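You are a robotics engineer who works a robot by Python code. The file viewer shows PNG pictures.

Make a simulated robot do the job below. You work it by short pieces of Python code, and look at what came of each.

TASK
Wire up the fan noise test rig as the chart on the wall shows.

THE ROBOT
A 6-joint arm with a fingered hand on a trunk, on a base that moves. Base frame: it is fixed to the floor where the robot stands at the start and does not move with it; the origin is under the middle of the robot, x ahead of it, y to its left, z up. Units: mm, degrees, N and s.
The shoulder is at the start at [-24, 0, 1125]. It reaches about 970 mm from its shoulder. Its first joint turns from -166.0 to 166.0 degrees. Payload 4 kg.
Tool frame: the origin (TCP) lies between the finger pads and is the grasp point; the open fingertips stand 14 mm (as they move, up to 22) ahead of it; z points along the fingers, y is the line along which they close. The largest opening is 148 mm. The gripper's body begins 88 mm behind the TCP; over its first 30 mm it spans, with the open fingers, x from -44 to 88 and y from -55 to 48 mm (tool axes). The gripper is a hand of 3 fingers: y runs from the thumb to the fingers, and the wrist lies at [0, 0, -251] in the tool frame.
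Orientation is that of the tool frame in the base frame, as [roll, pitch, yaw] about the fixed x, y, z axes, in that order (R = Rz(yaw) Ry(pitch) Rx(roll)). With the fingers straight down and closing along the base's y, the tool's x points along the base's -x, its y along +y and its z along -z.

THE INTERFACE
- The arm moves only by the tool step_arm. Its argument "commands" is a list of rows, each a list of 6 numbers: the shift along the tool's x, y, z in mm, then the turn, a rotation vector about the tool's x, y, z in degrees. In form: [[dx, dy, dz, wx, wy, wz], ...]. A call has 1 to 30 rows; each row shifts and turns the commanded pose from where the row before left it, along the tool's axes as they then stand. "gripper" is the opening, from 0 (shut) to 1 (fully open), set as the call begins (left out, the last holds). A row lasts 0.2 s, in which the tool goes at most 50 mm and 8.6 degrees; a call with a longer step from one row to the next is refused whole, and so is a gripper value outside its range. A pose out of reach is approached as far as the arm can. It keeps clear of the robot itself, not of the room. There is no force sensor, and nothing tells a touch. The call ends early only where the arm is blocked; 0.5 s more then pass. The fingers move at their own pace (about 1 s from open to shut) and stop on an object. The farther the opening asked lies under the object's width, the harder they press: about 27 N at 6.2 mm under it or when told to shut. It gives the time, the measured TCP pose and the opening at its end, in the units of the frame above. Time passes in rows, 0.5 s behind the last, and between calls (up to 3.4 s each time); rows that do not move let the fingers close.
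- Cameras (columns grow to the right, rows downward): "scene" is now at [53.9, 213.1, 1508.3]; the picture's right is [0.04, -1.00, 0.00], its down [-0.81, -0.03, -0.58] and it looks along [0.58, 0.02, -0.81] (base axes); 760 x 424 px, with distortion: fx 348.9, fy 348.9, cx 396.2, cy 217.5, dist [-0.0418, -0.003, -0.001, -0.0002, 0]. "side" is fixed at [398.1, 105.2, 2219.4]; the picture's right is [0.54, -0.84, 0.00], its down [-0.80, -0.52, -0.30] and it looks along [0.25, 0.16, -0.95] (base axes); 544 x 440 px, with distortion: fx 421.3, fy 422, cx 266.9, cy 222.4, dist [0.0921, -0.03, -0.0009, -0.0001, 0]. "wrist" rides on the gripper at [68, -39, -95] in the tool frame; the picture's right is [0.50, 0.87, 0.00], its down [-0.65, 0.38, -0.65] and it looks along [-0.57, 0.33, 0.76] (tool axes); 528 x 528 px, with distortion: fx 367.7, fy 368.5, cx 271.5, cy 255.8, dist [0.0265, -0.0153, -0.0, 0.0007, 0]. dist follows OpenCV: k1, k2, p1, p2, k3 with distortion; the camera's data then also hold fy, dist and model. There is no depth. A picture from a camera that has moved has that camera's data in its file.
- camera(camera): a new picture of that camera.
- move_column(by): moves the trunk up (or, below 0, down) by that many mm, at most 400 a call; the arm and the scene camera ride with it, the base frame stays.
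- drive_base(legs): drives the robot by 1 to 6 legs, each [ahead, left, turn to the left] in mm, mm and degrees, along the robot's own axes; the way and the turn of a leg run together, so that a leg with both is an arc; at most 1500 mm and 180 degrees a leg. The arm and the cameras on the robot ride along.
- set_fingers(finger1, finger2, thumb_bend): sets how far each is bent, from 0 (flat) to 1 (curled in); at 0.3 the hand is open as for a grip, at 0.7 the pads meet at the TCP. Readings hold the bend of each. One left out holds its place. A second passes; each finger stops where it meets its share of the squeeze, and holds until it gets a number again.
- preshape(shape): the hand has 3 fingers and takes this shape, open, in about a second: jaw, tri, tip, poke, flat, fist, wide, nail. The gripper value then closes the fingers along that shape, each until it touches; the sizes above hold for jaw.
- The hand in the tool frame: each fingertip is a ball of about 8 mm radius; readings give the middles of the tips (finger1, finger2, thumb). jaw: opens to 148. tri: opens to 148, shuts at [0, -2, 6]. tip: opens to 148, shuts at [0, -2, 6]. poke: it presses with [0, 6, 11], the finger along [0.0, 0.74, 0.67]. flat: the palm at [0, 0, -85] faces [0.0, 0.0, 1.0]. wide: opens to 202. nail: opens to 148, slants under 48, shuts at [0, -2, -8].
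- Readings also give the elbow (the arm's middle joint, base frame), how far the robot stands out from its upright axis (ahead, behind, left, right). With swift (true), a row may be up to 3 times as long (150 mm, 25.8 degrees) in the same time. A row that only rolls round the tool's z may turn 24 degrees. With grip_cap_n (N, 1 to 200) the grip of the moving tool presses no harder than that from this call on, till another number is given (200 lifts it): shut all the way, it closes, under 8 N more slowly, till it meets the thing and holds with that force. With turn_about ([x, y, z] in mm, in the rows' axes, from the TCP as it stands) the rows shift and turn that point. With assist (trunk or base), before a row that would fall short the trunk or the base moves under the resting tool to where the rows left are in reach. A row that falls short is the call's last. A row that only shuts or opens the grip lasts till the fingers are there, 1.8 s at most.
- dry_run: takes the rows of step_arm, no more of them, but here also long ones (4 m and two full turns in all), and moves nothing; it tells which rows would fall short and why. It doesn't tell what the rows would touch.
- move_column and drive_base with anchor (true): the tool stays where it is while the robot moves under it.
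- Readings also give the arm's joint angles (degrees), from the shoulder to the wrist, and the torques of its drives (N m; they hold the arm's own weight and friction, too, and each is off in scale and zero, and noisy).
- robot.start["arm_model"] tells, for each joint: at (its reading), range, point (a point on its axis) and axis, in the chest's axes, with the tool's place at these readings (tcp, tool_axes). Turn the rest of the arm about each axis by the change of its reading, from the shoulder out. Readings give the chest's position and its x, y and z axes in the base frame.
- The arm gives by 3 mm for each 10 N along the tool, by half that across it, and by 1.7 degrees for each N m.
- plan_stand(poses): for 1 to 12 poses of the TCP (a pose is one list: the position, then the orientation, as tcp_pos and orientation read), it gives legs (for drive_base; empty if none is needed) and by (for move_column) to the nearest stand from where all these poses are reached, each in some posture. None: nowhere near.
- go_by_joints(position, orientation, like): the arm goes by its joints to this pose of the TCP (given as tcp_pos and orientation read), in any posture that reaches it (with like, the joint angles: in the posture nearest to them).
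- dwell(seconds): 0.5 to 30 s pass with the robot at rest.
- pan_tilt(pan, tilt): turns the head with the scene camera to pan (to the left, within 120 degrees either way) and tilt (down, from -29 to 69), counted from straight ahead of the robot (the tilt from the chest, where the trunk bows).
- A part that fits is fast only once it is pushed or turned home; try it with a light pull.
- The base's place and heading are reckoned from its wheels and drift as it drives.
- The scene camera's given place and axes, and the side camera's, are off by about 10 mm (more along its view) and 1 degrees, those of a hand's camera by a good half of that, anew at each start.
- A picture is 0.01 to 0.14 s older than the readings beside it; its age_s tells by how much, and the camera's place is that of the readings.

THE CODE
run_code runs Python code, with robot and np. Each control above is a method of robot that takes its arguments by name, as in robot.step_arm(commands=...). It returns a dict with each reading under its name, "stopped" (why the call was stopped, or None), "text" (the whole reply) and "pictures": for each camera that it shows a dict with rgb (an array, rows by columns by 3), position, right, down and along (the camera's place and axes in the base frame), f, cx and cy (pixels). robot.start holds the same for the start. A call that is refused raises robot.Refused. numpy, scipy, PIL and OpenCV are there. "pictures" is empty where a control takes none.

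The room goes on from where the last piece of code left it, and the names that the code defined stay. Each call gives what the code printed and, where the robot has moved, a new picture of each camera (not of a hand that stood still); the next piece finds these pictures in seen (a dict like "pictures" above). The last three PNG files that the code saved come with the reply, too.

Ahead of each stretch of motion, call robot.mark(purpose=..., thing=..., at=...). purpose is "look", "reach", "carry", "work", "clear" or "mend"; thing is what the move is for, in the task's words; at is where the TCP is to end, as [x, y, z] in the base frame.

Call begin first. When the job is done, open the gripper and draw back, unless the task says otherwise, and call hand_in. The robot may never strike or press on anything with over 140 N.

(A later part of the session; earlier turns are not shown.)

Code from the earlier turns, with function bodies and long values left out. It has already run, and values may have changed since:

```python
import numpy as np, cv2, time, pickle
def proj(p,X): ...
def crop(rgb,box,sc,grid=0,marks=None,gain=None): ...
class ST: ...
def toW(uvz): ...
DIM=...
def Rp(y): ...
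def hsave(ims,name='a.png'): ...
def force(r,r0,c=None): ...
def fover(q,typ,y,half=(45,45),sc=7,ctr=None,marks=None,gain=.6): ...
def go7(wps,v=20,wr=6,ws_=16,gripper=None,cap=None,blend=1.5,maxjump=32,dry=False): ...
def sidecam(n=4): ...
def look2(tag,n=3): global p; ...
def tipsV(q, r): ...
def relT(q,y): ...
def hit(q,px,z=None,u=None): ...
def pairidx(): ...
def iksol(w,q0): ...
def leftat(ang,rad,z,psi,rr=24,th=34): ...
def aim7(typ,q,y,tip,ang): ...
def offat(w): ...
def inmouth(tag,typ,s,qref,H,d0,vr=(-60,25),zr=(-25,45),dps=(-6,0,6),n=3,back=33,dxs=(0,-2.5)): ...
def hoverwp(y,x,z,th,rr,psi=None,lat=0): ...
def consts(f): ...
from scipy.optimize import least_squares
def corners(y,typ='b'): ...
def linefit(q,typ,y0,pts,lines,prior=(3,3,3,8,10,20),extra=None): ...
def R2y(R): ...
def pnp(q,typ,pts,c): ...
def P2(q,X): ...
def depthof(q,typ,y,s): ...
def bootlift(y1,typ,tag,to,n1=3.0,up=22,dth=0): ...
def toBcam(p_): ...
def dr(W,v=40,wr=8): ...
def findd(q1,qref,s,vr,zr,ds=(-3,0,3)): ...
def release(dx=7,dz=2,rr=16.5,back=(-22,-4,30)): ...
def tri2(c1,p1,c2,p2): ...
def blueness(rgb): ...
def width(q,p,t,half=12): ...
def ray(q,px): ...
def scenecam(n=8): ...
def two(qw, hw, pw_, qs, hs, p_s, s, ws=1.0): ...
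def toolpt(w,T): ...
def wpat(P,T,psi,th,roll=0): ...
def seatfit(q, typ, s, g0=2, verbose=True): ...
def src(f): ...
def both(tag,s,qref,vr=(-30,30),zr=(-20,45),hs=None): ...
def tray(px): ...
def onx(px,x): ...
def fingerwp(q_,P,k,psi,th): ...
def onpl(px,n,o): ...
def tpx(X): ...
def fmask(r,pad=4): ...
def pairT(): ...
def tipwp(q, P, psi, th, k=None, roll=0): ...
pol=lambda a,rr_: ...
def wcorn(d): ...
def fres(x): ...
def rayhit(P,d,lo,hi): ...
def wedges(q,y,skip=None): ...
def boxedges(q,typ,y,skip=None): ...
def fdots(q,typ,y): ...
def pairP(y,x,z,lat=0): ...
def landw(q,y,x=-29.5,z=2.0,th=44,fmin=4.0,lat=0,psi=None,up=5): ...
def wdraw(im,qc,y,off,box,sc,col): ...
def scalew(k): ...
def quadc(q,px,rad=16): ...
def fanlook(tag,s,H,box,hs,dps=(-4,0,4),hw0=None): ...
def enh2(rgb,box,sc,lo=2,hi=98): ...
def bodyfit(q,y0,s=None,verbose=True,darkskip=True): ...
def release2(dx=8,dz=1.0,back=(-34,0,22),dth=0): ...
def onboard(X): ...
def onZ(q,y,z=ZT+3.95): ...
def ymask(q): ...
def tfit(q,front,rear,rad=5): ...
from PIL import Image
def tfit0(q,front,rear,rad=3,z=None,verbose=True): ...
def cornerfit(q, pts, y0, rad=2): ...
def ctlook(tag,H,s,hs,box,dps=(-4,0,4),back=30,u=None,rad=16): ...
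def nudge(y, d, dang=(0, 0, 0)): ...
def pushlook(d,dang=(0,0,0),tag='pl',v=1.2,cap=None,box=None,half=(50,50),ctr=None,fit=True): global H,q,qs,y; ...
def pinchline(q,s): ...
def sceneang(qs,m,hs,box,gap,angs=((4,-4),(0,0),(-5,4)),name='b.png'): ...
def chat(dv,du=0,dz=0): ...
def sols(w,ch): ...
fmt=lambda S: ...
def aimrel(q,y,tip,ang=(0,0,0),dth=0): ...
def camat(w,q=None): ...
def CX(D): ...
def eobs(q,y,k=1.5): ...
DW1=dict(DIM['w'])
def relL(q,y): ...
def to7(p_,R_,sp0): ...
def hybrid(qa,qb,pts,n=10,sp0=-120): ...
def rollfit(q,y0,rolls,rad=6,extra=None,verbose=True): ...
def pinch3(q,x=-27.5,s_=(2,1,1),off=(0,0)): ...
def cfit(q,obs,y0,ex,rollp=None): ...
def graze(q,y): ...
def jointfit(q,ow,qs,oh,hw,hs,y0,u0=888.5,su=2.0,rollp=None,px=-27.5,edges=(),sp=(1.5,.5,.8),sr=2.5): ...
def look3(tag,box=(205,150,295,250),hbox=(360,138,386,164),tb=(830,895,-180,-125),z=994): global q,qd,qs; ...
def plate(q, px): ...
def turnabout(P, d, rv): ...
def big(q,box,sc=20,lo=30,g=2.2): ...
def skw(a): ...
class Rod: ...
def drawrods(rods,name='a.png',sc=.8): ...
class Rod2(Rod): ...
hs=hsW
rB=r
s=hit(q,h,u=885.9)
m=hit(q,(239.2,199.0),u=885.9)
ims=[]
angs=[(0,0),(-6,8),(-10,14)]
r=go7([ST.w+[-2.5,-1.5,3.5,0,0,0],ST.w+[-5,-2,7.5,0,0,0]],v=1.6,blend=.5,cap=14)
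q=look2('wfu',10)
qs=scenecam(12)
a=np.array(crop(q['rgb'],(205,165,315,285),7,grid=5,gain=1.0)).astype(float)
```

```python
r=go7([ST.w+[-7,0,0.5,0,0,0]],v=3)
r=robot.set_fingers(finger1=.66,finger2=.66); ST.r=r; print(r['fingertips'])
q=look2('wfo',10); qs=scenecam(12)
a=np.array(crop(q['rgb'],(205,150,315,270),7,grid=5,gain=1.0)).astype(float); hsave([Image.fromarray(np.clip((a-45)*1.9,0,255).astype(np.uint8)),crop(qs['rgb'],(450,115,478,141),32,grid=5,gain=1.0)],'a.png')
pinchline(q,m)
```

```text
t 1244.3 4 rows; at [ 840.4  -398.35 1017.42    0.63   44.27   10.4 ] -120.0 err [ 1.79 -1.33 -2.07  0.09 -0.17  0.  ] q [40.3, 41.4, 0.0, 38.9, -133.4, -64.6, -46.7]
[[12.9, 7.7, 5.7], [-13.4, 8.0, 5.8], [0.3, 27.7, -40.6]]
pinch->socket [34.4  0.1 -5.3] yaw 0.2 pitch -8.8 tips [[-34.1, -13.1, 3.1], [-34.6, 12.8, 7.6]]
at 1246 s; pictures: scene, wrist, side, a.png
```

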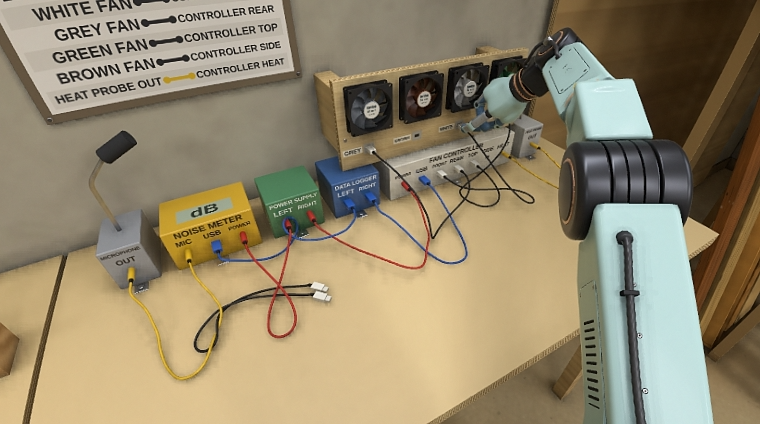

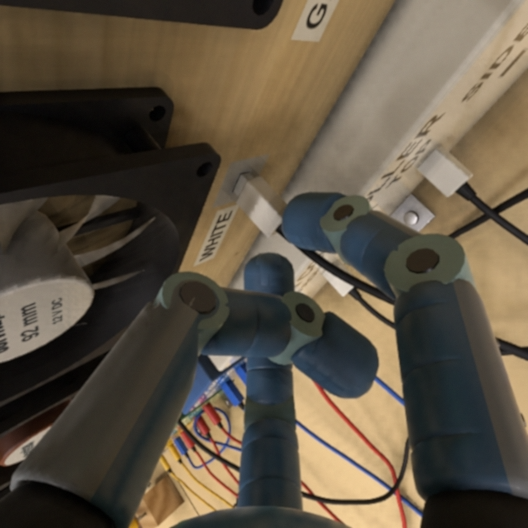

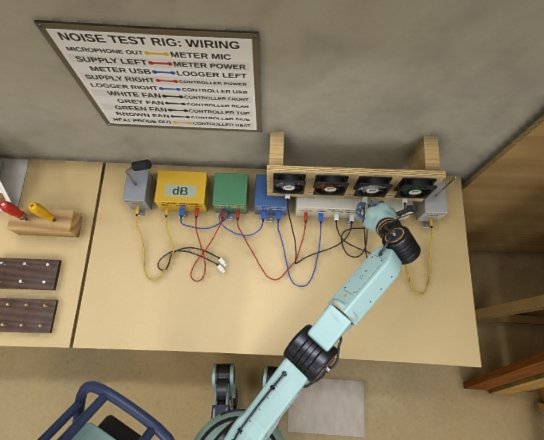

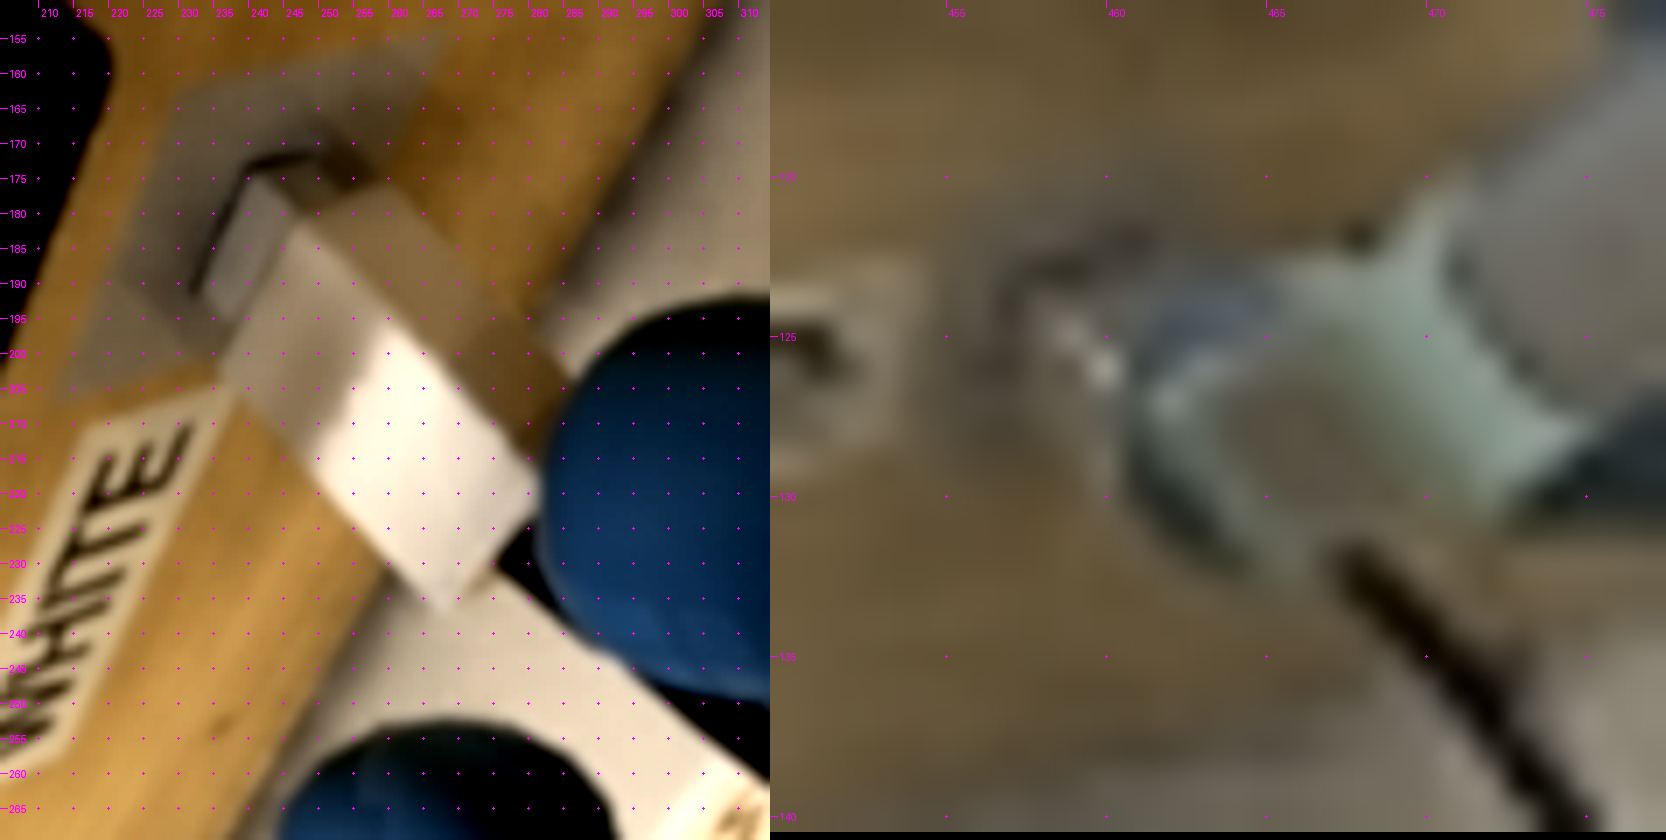

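```python
m=hit(q,(241,181.5),u=885.9); print(m)
pts={'FR':(247.7,180.8),'FL':(235.5,203.5),'RL':(267.5,237.5),'RR':(282,218),'FRb':(260,175.5)}
y=cornerfit(q,pts,np.r_[m-[5,0,0],0,8,0])
def mouthfit(q,pts,m,x0=(5,0,8,0),D=None):
    D=D or DIM['w']; X={'FR':[0,-D['W']/2,D['H']/2],'FL':[0,D['W']/2,D['H']/2],'RL':[-D['L'],D['W']/2,D['H']/2],'RR':[-D['L'],-D['W']/2,D['H']/2],'FRb':[0,-D['W']/2,-D['H']/2]}
    A=np.array([X[k] for k in pts]); U=np.array(list(pts.values()),float)
    def mk(x): yy=np.r_[m+[0,x[4],x[5]],x[1:4]]; yy[:3]-=x[0]*Rp(yy)[:,0]; return yy
    o=least_squares(lambda x:np.r_[(proj(q,A@Rp(mk(x)).T+mk(x)[:3])-U).ravel(),x[4:]/.5,x[3]/4],list(x0)+[0,0]); print(np.round(o.x,1),np.round(o.fun,1)); return mk(o.x)
y=mouthfit(q,pts,m); yb=mouthfit(q,pts,m,D=DW1)
relT(q,y); relT(q,yb)
hsave([fover(q,'w',y,half=(45,45),sc=8,ctr=(260,205),gain=.8),wdraw(crop(qs['rgb'],(450,115,478,141),28,grid=5,gain=1.0),toBcam(qs),y,hs-P2(toBcam(qs),m),(450,115,478,141),28,(255,0,0))],'a.png')
```

```text
[ 885.9  -396.2   991.47]
[ 887.  -387.9  982.8   -3.1    4.6    0.8] [-0.  -0.2  0.3 -0.9  0.3  0.6  0.  -0.2 -0.6  0.7 -0.1 -0.1  0. ]
[ 4.2 -0.9  1.5 -0.9  0.4 -0.3] [-1.3 -2.3 -0.4 -0.5  1.   3.6  0.6  0.4  0.  -1.3  0.8 -0.6 -0.2]
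[ 4.2 -2.1  4.4 -0.3  0.3 -0.2] [-1.5 -1.1 -0.9 -0.3  0.8  2.4  0.6  0.3  1.  -1.3  0.6 -0.4 -0.1]
tips in plug frame [[-29.7, -13.5, 3.4], [-30.4, 12.3, 8.3], [-75.9, -6.3, 26.0]]
tips in plug frame [[-29.1, -14.1, 5.1], [-30.2, 11.8, 9.8], [-74.3, -7.6, 30.0]]
at 1246 s; pictures: a.png
```

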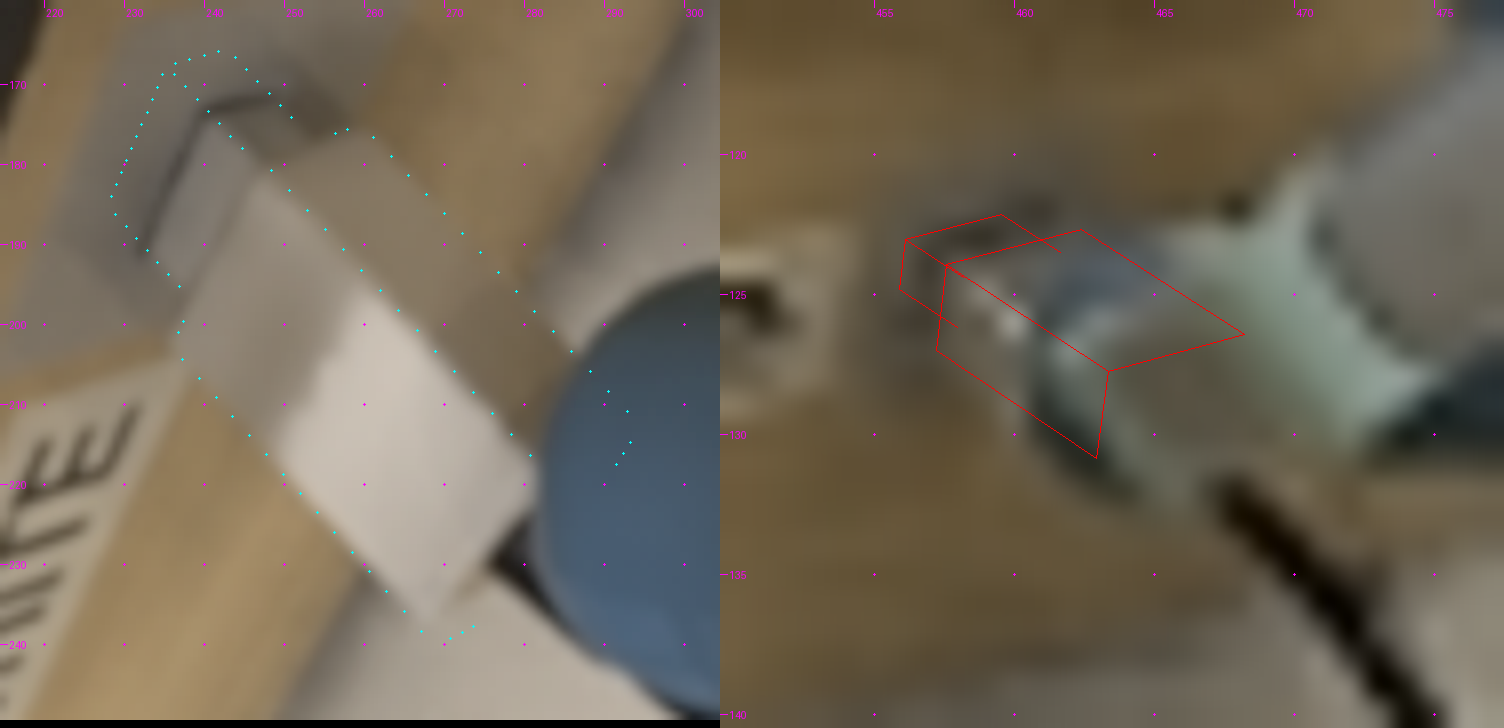

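```python
w=tipwp(q,m+[-34.6,1.3,-9.3],0,46); print(w)
robot.mark(purpose="mend", thing=ST.thing, at=list(np.round(toW(w[:3]),0)))
r=go7([w],v=3,wr=2.5); rB=r
q=look2('wfo2',10); qs=scenecam(12)
a=np.array(crop(q['rgb'],(185,160,305,280),7,grid=5,gain=1.0)).astype(float); hsave([Image.fromarray(np.clip((a-45)*1.9,0,255).astype(np.uint8)),crop(qs['rgb'],(450,115,478,141),32,grid=5,gain=1.0)],'a.png')
pinchline(q,m); print(P2(q,m))
```

```text
[ 839.55 -393.83 1003.49    0.     46.      0.  ]
t 1247.3 6 rows; at [ 839.55 -393.83 1003.49    0.     46.      0.  ] -120.0 err [ 0.81 -2.   -1.13 -0.08 -0.   -0.1 ] q [37.8, 33.2, 0.0, 56.2, -134.4, -49.0, -57.2]
pinch->socket [36.1 -1.3  9.1] yaw -2.1 pitch 14.1 tips [[-36.1, -11.8, -8.9], [-36.2, 14.5, -9.3]]
[217.57 180.04]
at 1247 s; pictures: scene, wrist, side, a.png
```

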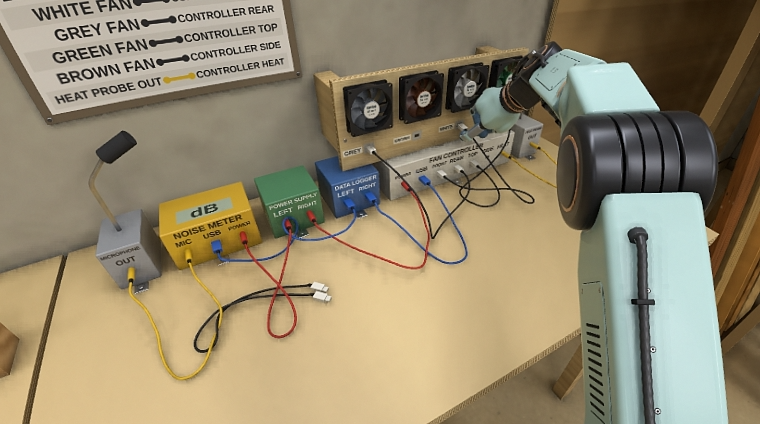

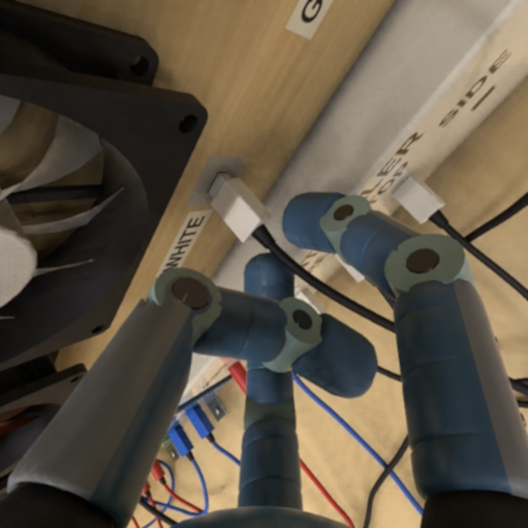

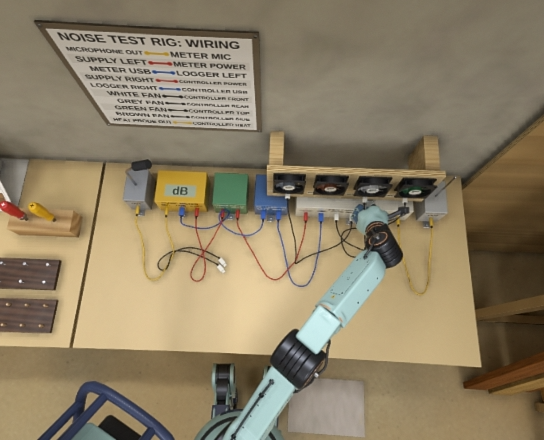

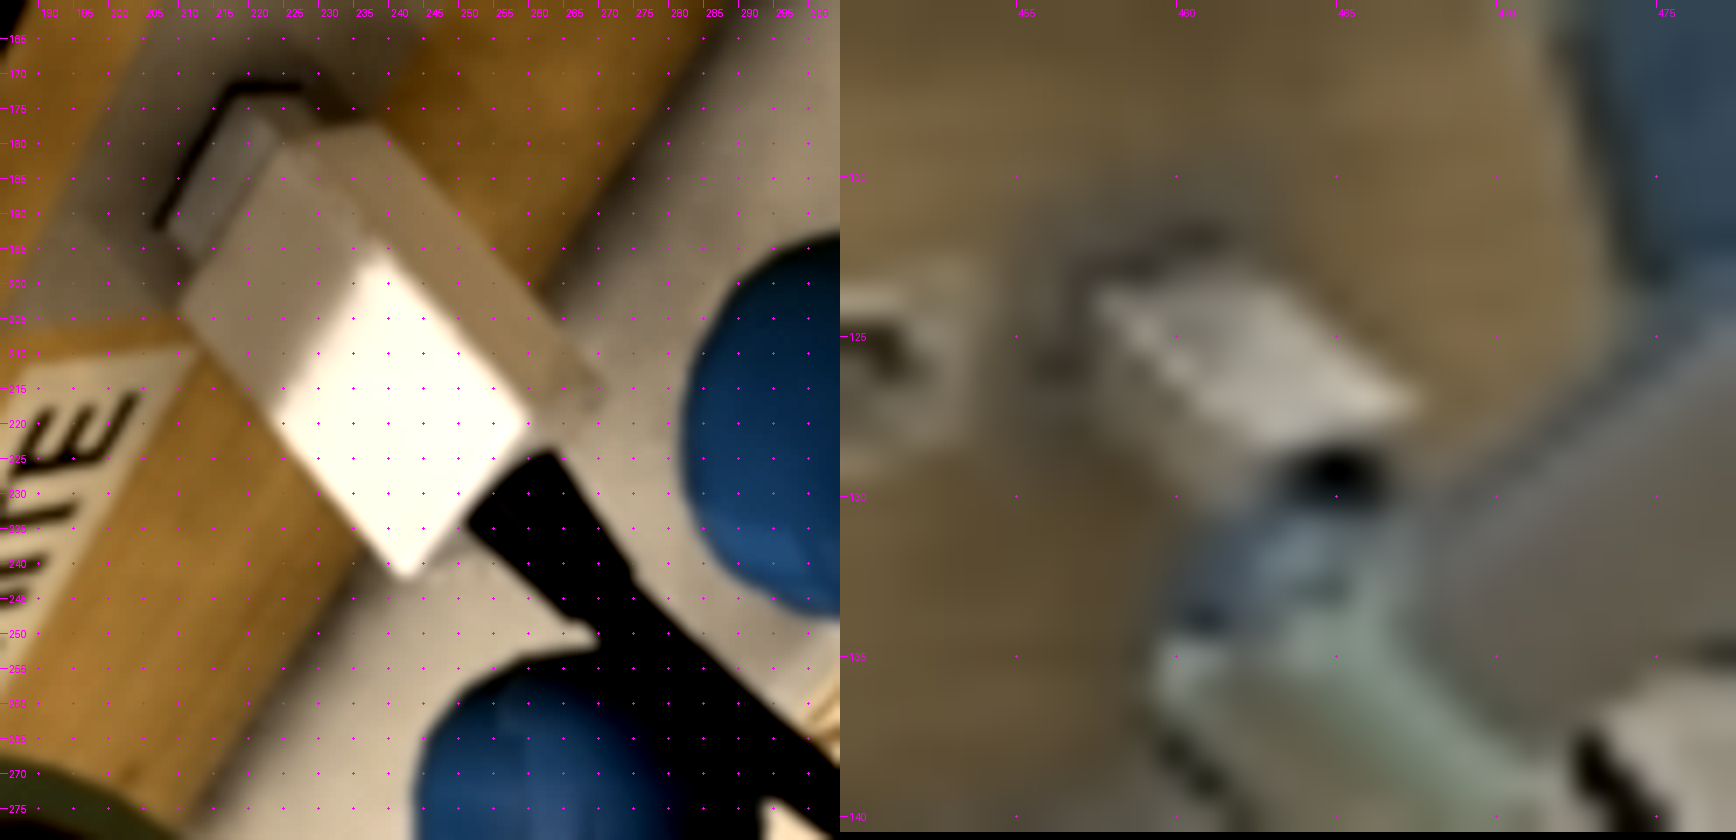

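```python
m=hit(q,(217.3,182),u=885.9); print(m)
pts={'FR':(225.5,179.5),'FL':(210,203.5),'RL':(242.5,242.5),'RR':(260.5,220),'FRb':(238,176.5)}
y=mouthfit(q,pts,m); yb=mouthfit(q,pts,m,D=DW1); relT(q,y); relT(q,yb)
sceneang(qs,m,hs,(453,118,473,136),4.2,angs=((-1,1.5),(-2,4),(-4,7)))
# where the tips will be once pinched
r_=dict(ST.r); r_['fingertips']=[[7.3,2.7,2.2],[-8,3,2.3],ST.r['fingertips'][2]]; print(np.round(tipsV(q,r_)[:2]-m,1))
```

```text
[ 885.9  -395.16  991.04]
[ 4.2 -2.5  3.2 -1.4  0.3 -0.4] [-0.9 -2.3 -0.7  0.3  0.4  2.7  0.5  0.2  0.5 -1.   0.6 -0.8 -0.3]
[ 4.2 -3.6  6.4 -0.7  0.2 -0.3] [-1.1 -1.2 -1.2  0.3  0.4  1.5  0.5  0.2  1.3 -0.9  0.4 -0.5 -0.2]
tips in plug frame [[-31.7, -14.5, -6.5], [-32.9, 11.8, -6.1], [-77.7, -4.0, 13.1]]
tips in plug frame [[-31.7, -15.2, -4.5], [-33.5, 11.0, -4.3], [-76.7, -5.5, 17.6]]
[[-35.1  -7.2  -2.5]
 [-35.2   8.1  -2.8]]
at 1247 s; pictures: b.png
```

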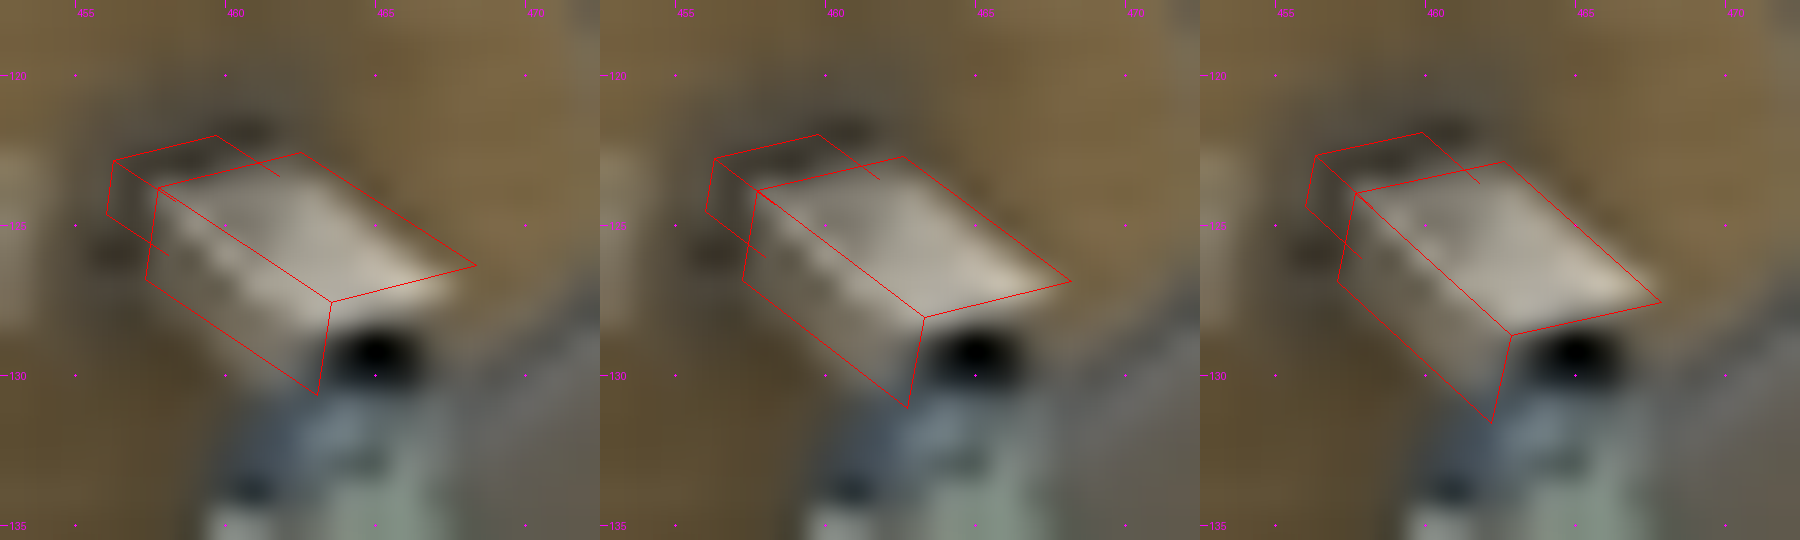

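```python
r=go7([ST.w+[1.6,1.0,-1.6,0,0,0]],v=2,cap=20); rB=r
r=robot.set_fingers(finger1=.82,finger2=.82); ST.r=r; print(r['fingertips'],force(r,rB)[0])
q=look2('wfc',10); qs=scenecam(12)
a=np.array(crop(q['rgb'],(185,160,305,280),7,grid=5,gain=1.0)).astype(float); hsave([Image.fromarray(np.clip((a-45)*1.9,0,255).astype(np.uint8)),crop(qs['rgb'],(450,115,478,141),32,grid=5,gain=1.0)],'a.png')
pinchline(q,m); print(P2(q,m))
```

```text
t 1248.5 3 rows; at [ 841.15 -392.83 1001.89    0.     46.      0.  ] -120.0 err [ 0.59 -0.68 -2.23 -0.08 -0.   -0.1 ] q [37.5, 33.5, 0.0, 55.7, -134.7, -48.9, -56.8]
[[7.8, 1.6, 1.4], [-7.9, 2.4, 1.6], [-0.1, 28.5, -41.5]] [ 2.33 -0.26  0.54]
pinch->socket [33.9 -0.7  3.8] yaw -1.3 pitch 6.5 tips [[-33.7, -7.1, -3.5], [-34.1, 8.6, -4.2]]
[215.86 184.59]
at 1249 s; pictures: scene, wrist, side, a.png
```

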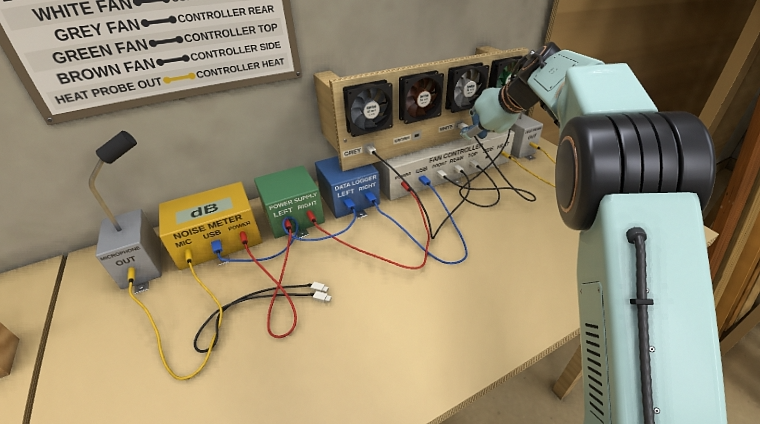

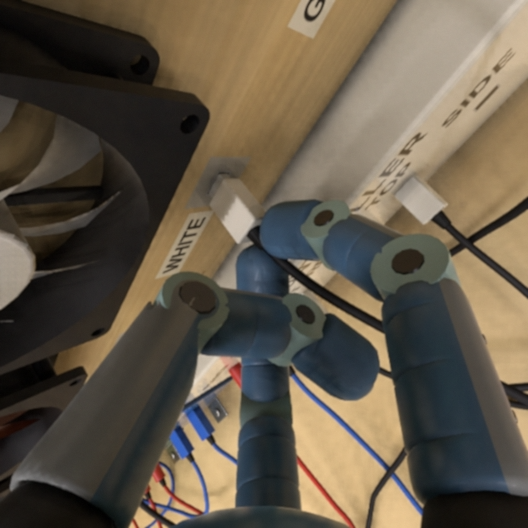

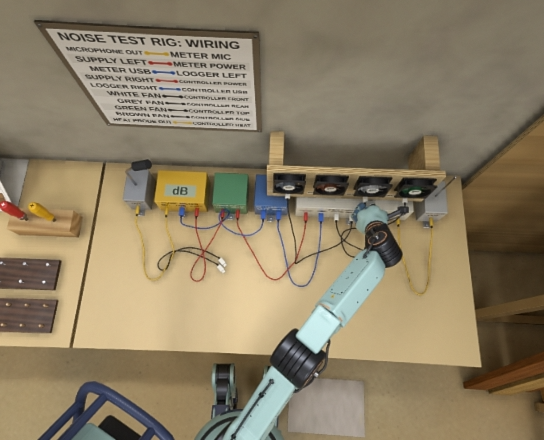

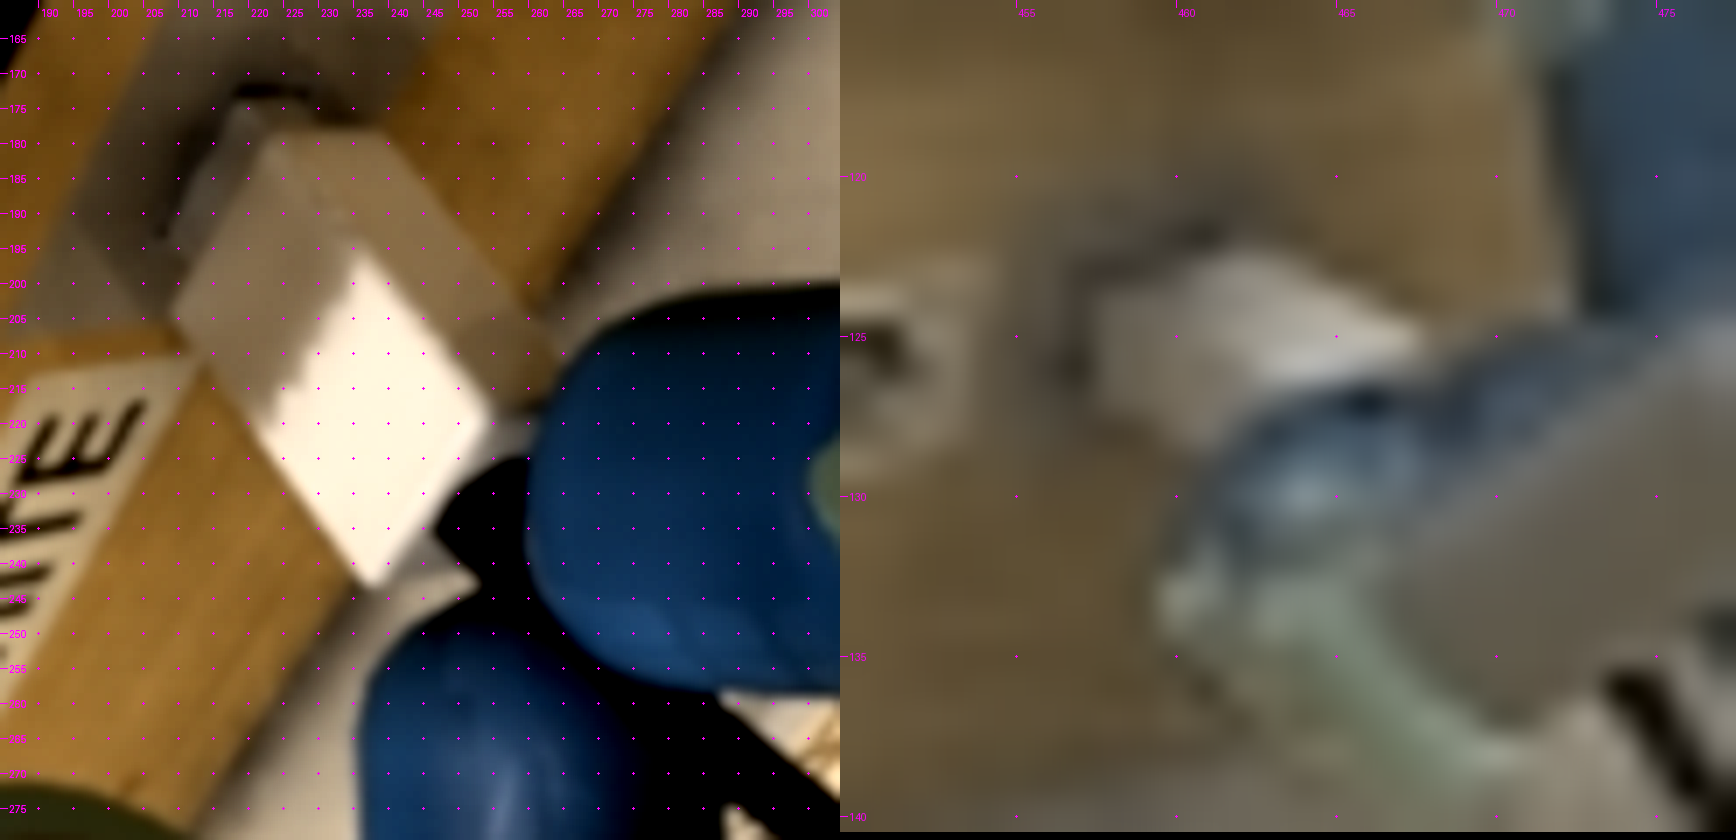

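```python
m=hit(q,(218,182.8),u=885.9); print(m)
pts={'FR':(224,178.5),'FL':(209,204),'RL':(237.5,243.5),'RR':(254.5,219.5),'FRb':(239,178)}
y=mouthfit(q,pts,m); yb=mouthfit(q,pts,m,D=DW1); relT(q,y); relT(q,yb)
sceneang(qs,m,hs,(453,118,473,136),3.8,angs=((0,0),(-1,-3),(2,-5))); pinchline(q,m)
```

```text
[ 885.9  -396.04  990.37]
[ 4.4  0.1 -6.3 -0.7  0.3 -0.4] [-0.6 -2.4 -0.4  0.6 -0.2  3.2  0.5 -0.5  0.4 -1.1  0.6 -0.9 -0.2]
[ 4.4 -0.9 -3.4 -0.7  0.2 -0.3] [-1.2 -1.4 -1.   0.4  0.   2.   0.6 -0.2  1.4 -0.9  0.5 -0.7 -0.2]
tips in plug frame [[-28.8, -6.4, -6.1], [-29.2, 9.3, -6.7], [-79.2, 1.4, -0.8]]
tips in plug frame [[-29.0, -6.9, -4.6], [-29.6, 8.8, -5.1], [-79.2, 0.0, 3.2]]
pinch->socket [33.9 -1.6  3.2] yaw -2.8 pitch 5.3 tips [[-33.7, -6.2, -2.8], [-34.1, 9.5, -3.5]]
at 1249 s; pictures: b.png
```

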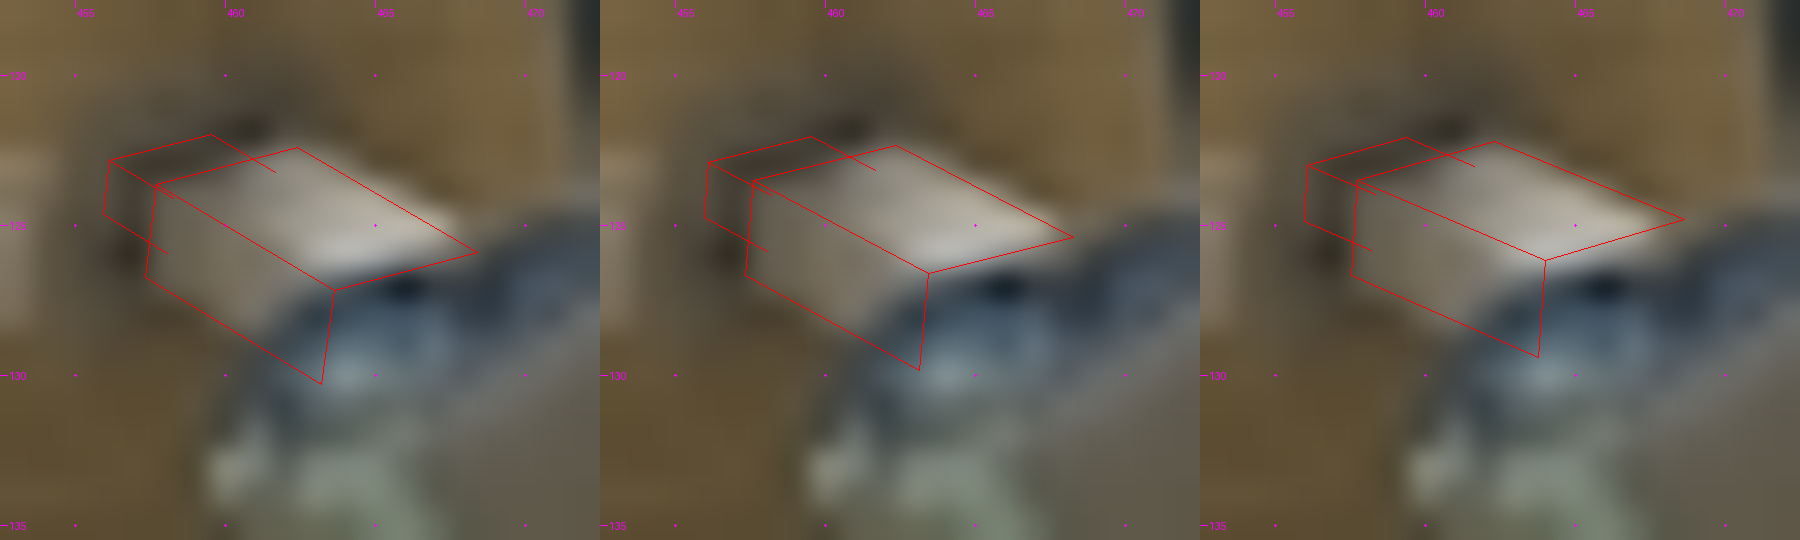

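```python
robot.mark(purpose="work", thing=ST.thing, at=list(np.round(toW(ST.w[:3]+[14,0,1]),0)))
def plook(d,tag,box=(185,160,305,280),hb=(450,115,478,141),v=1.2):
    global q,qs
    r=go7([ST.w+np.r_[d,0,0,0]],v=v,blend=.5); print('F',np.round(force(r,rB)[0],1),r['fingertips'][:2])
    q=look2(tag,8); qs=scenecam(10)
    a=np.array(crop(q['rgb'],box,7,grid=5,gain=1.0)).astype(float); hsave([Image.fromarray(np.clip((a-45)*1.7,0,255).astype(np.uint8)),crop(qs['rgb'],hb,32,grid=5,gain=1.0)],'a.png'); pinchline(q,m); return r
r=plook((6,-0.5,0.5),'wfq1')
```

```text
t 1251.0 7 rows; at [ 847.15 -393.33 1002.39    0.     46.      0.  ] -120.0 err [-2.98 -2.22 -2.61  0.02 -0.2  -0.  ] q [37.4, 34.3, 0.0, 54.1, -135.5, -49.5, -55.7]
F [11.2  0.1  0.4] [[7.2, 2.9, 1.8], [-9.0, 4.1, 3.0]]
pinch->socket [31.5 -1.2  2.6] yaw -2.2 pitch 4.7 tips [[-31.5, -6.9, -1.7], [-31.5, 9.3, -3.4]]
at 1251 s; pictures: scene, wrist, side, a.png
```

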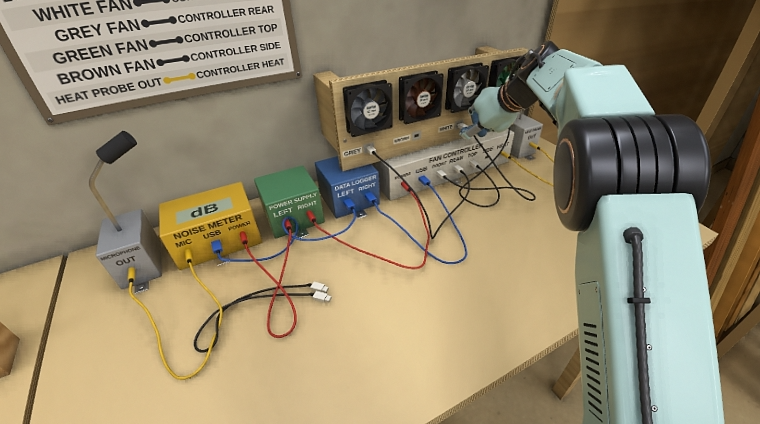

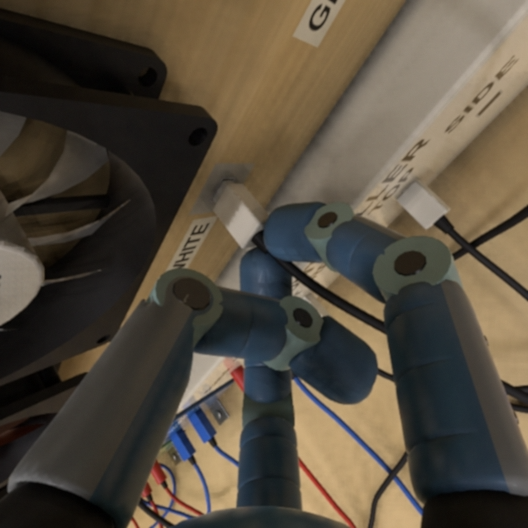

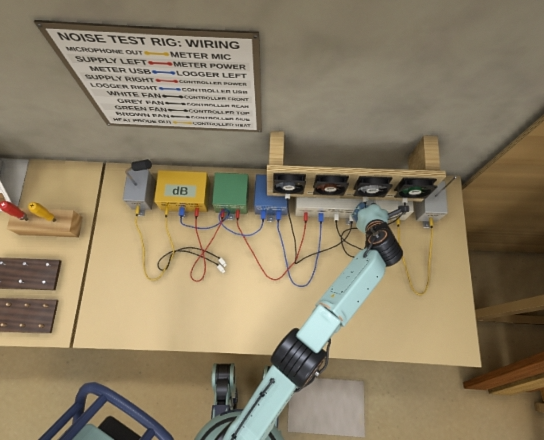

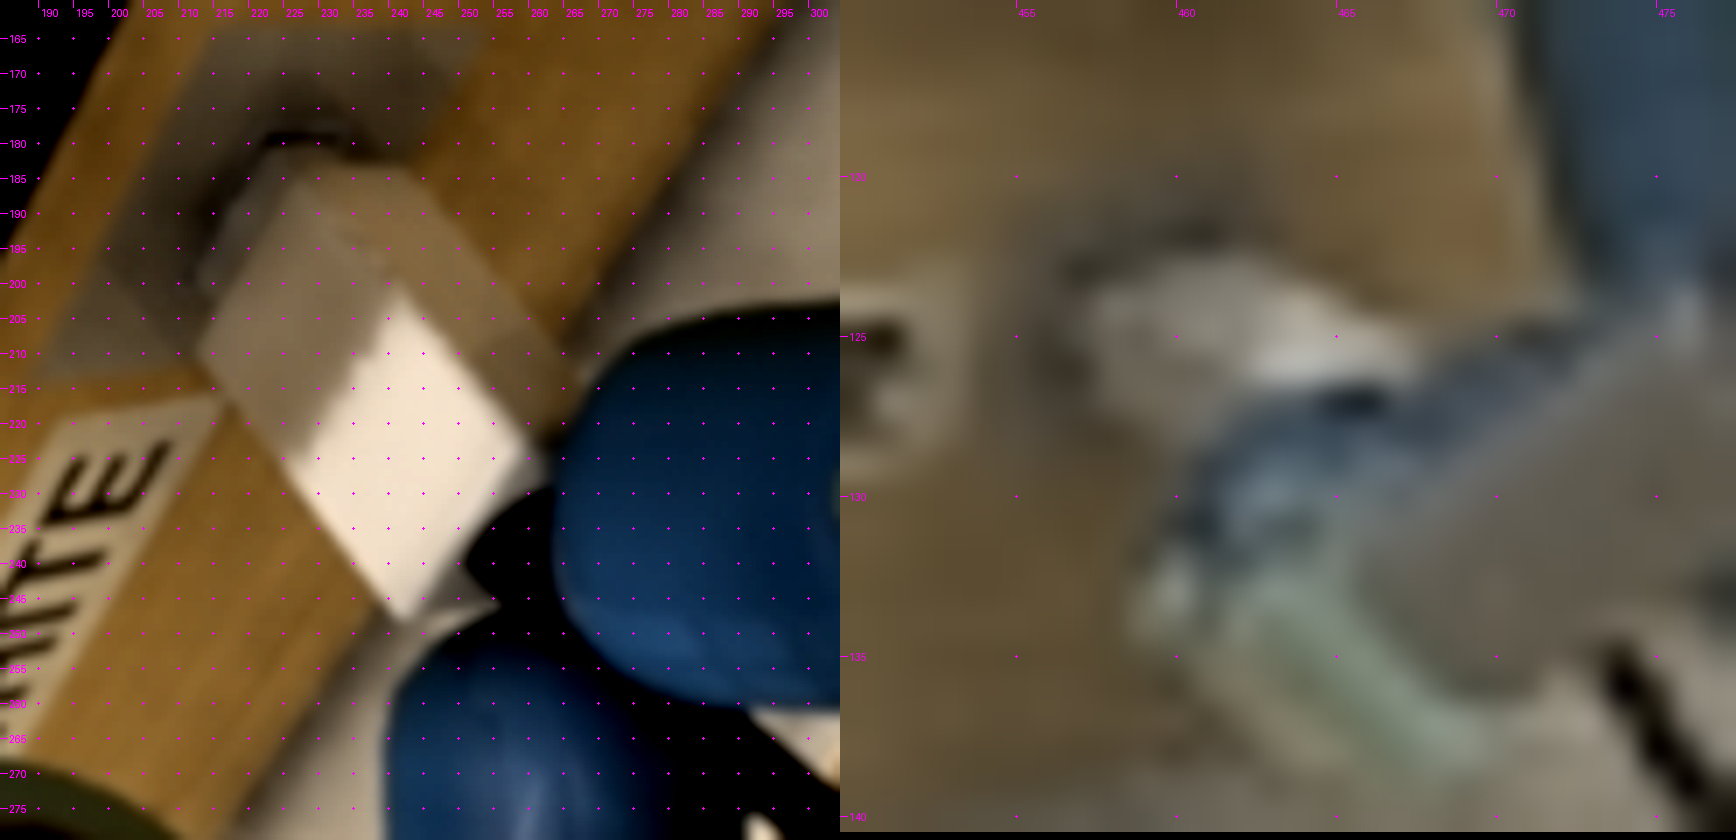

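```python
r=plook((4,0,-1.1),'wfq2')
```

```text
t 1252.1 5 rows; at [ 851.15 -393.33 1001.29    0.     46.      0.  ] -120.0 err [-3.5  -3.01  0.59  0.02 -0.2  -0.  ] q [37.2, 35.0, 0.0, 52.9, -136.0, -49.7, -55.1]
F [11.5 -0.4  0.6] [[6.7, 4.1, 1.9], [-9.0, 4.1, 3.0]]
pinch->socket [27.5 -1.6  4.2] yaw -3.4 pitch 8.7 tips [[-27.9, -6.2, -3.9], [-27.1, 9.5, -4.6]]
at 1252 s; pictures: scene, wrist, side, a.png
```

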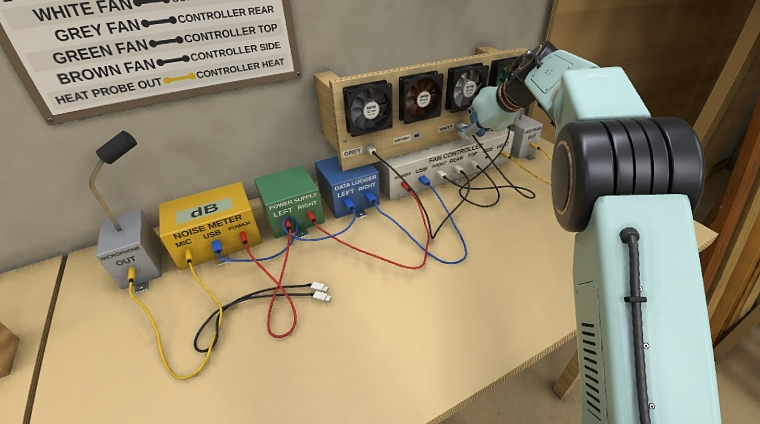

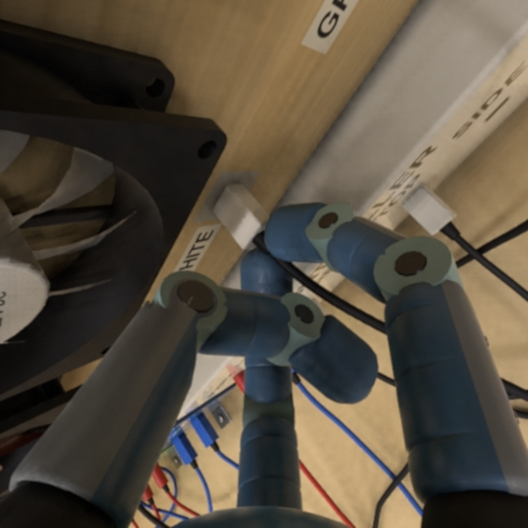

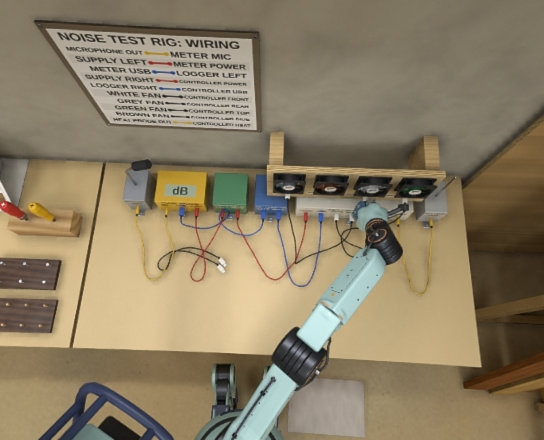

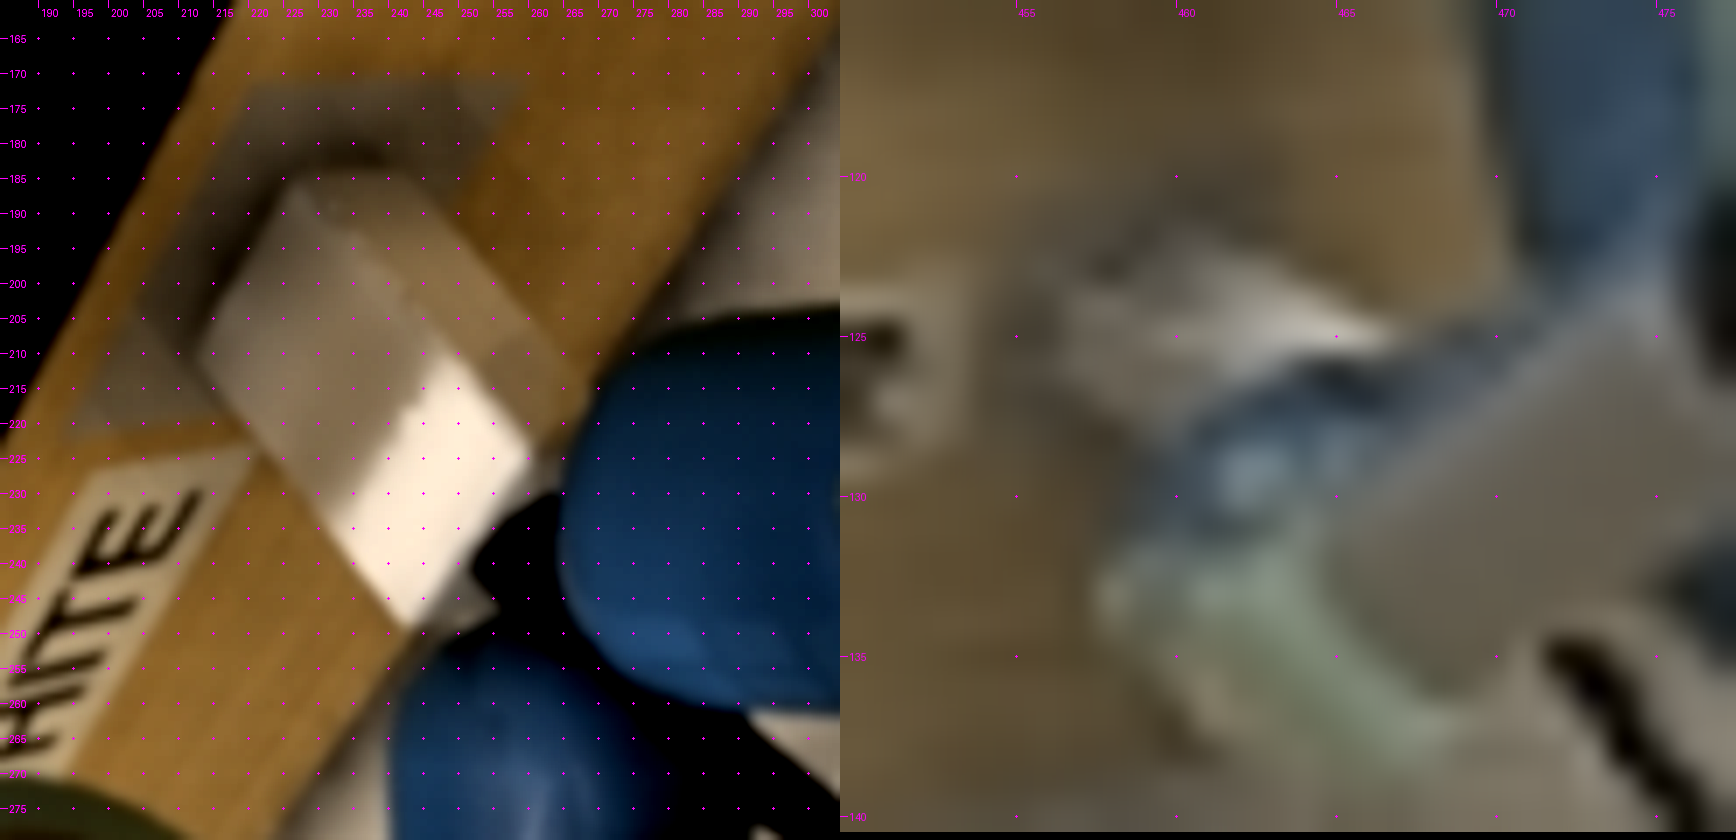

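```python
r=plook((3,0,-0.4),'wfq3')
```

```text
t 1253.3 4 rows; at [ 854.15 -393.33 1000.89    0.     46.      0.  ] -120.0 err [-3.76 -2.31  0.09  0.02 -0.2  -0.1 ] q [37.0, 35.3, 0.0, 52.3, -136.3, -49.8, -54.7]
F [13.2 -0.9  1.5] [[6.7, 4.1, 1.9], [-8.1, 4.7, 2.8]]
pinch->socket [26.7 -1.8  4.3] yaw -3.8 pitch 9.2 tips [[-26.9, -5.6, -3.8], [-26.6, 9.2, -4.9]]
at 1253 s; pictures: scene, wrist, side, a.png
```

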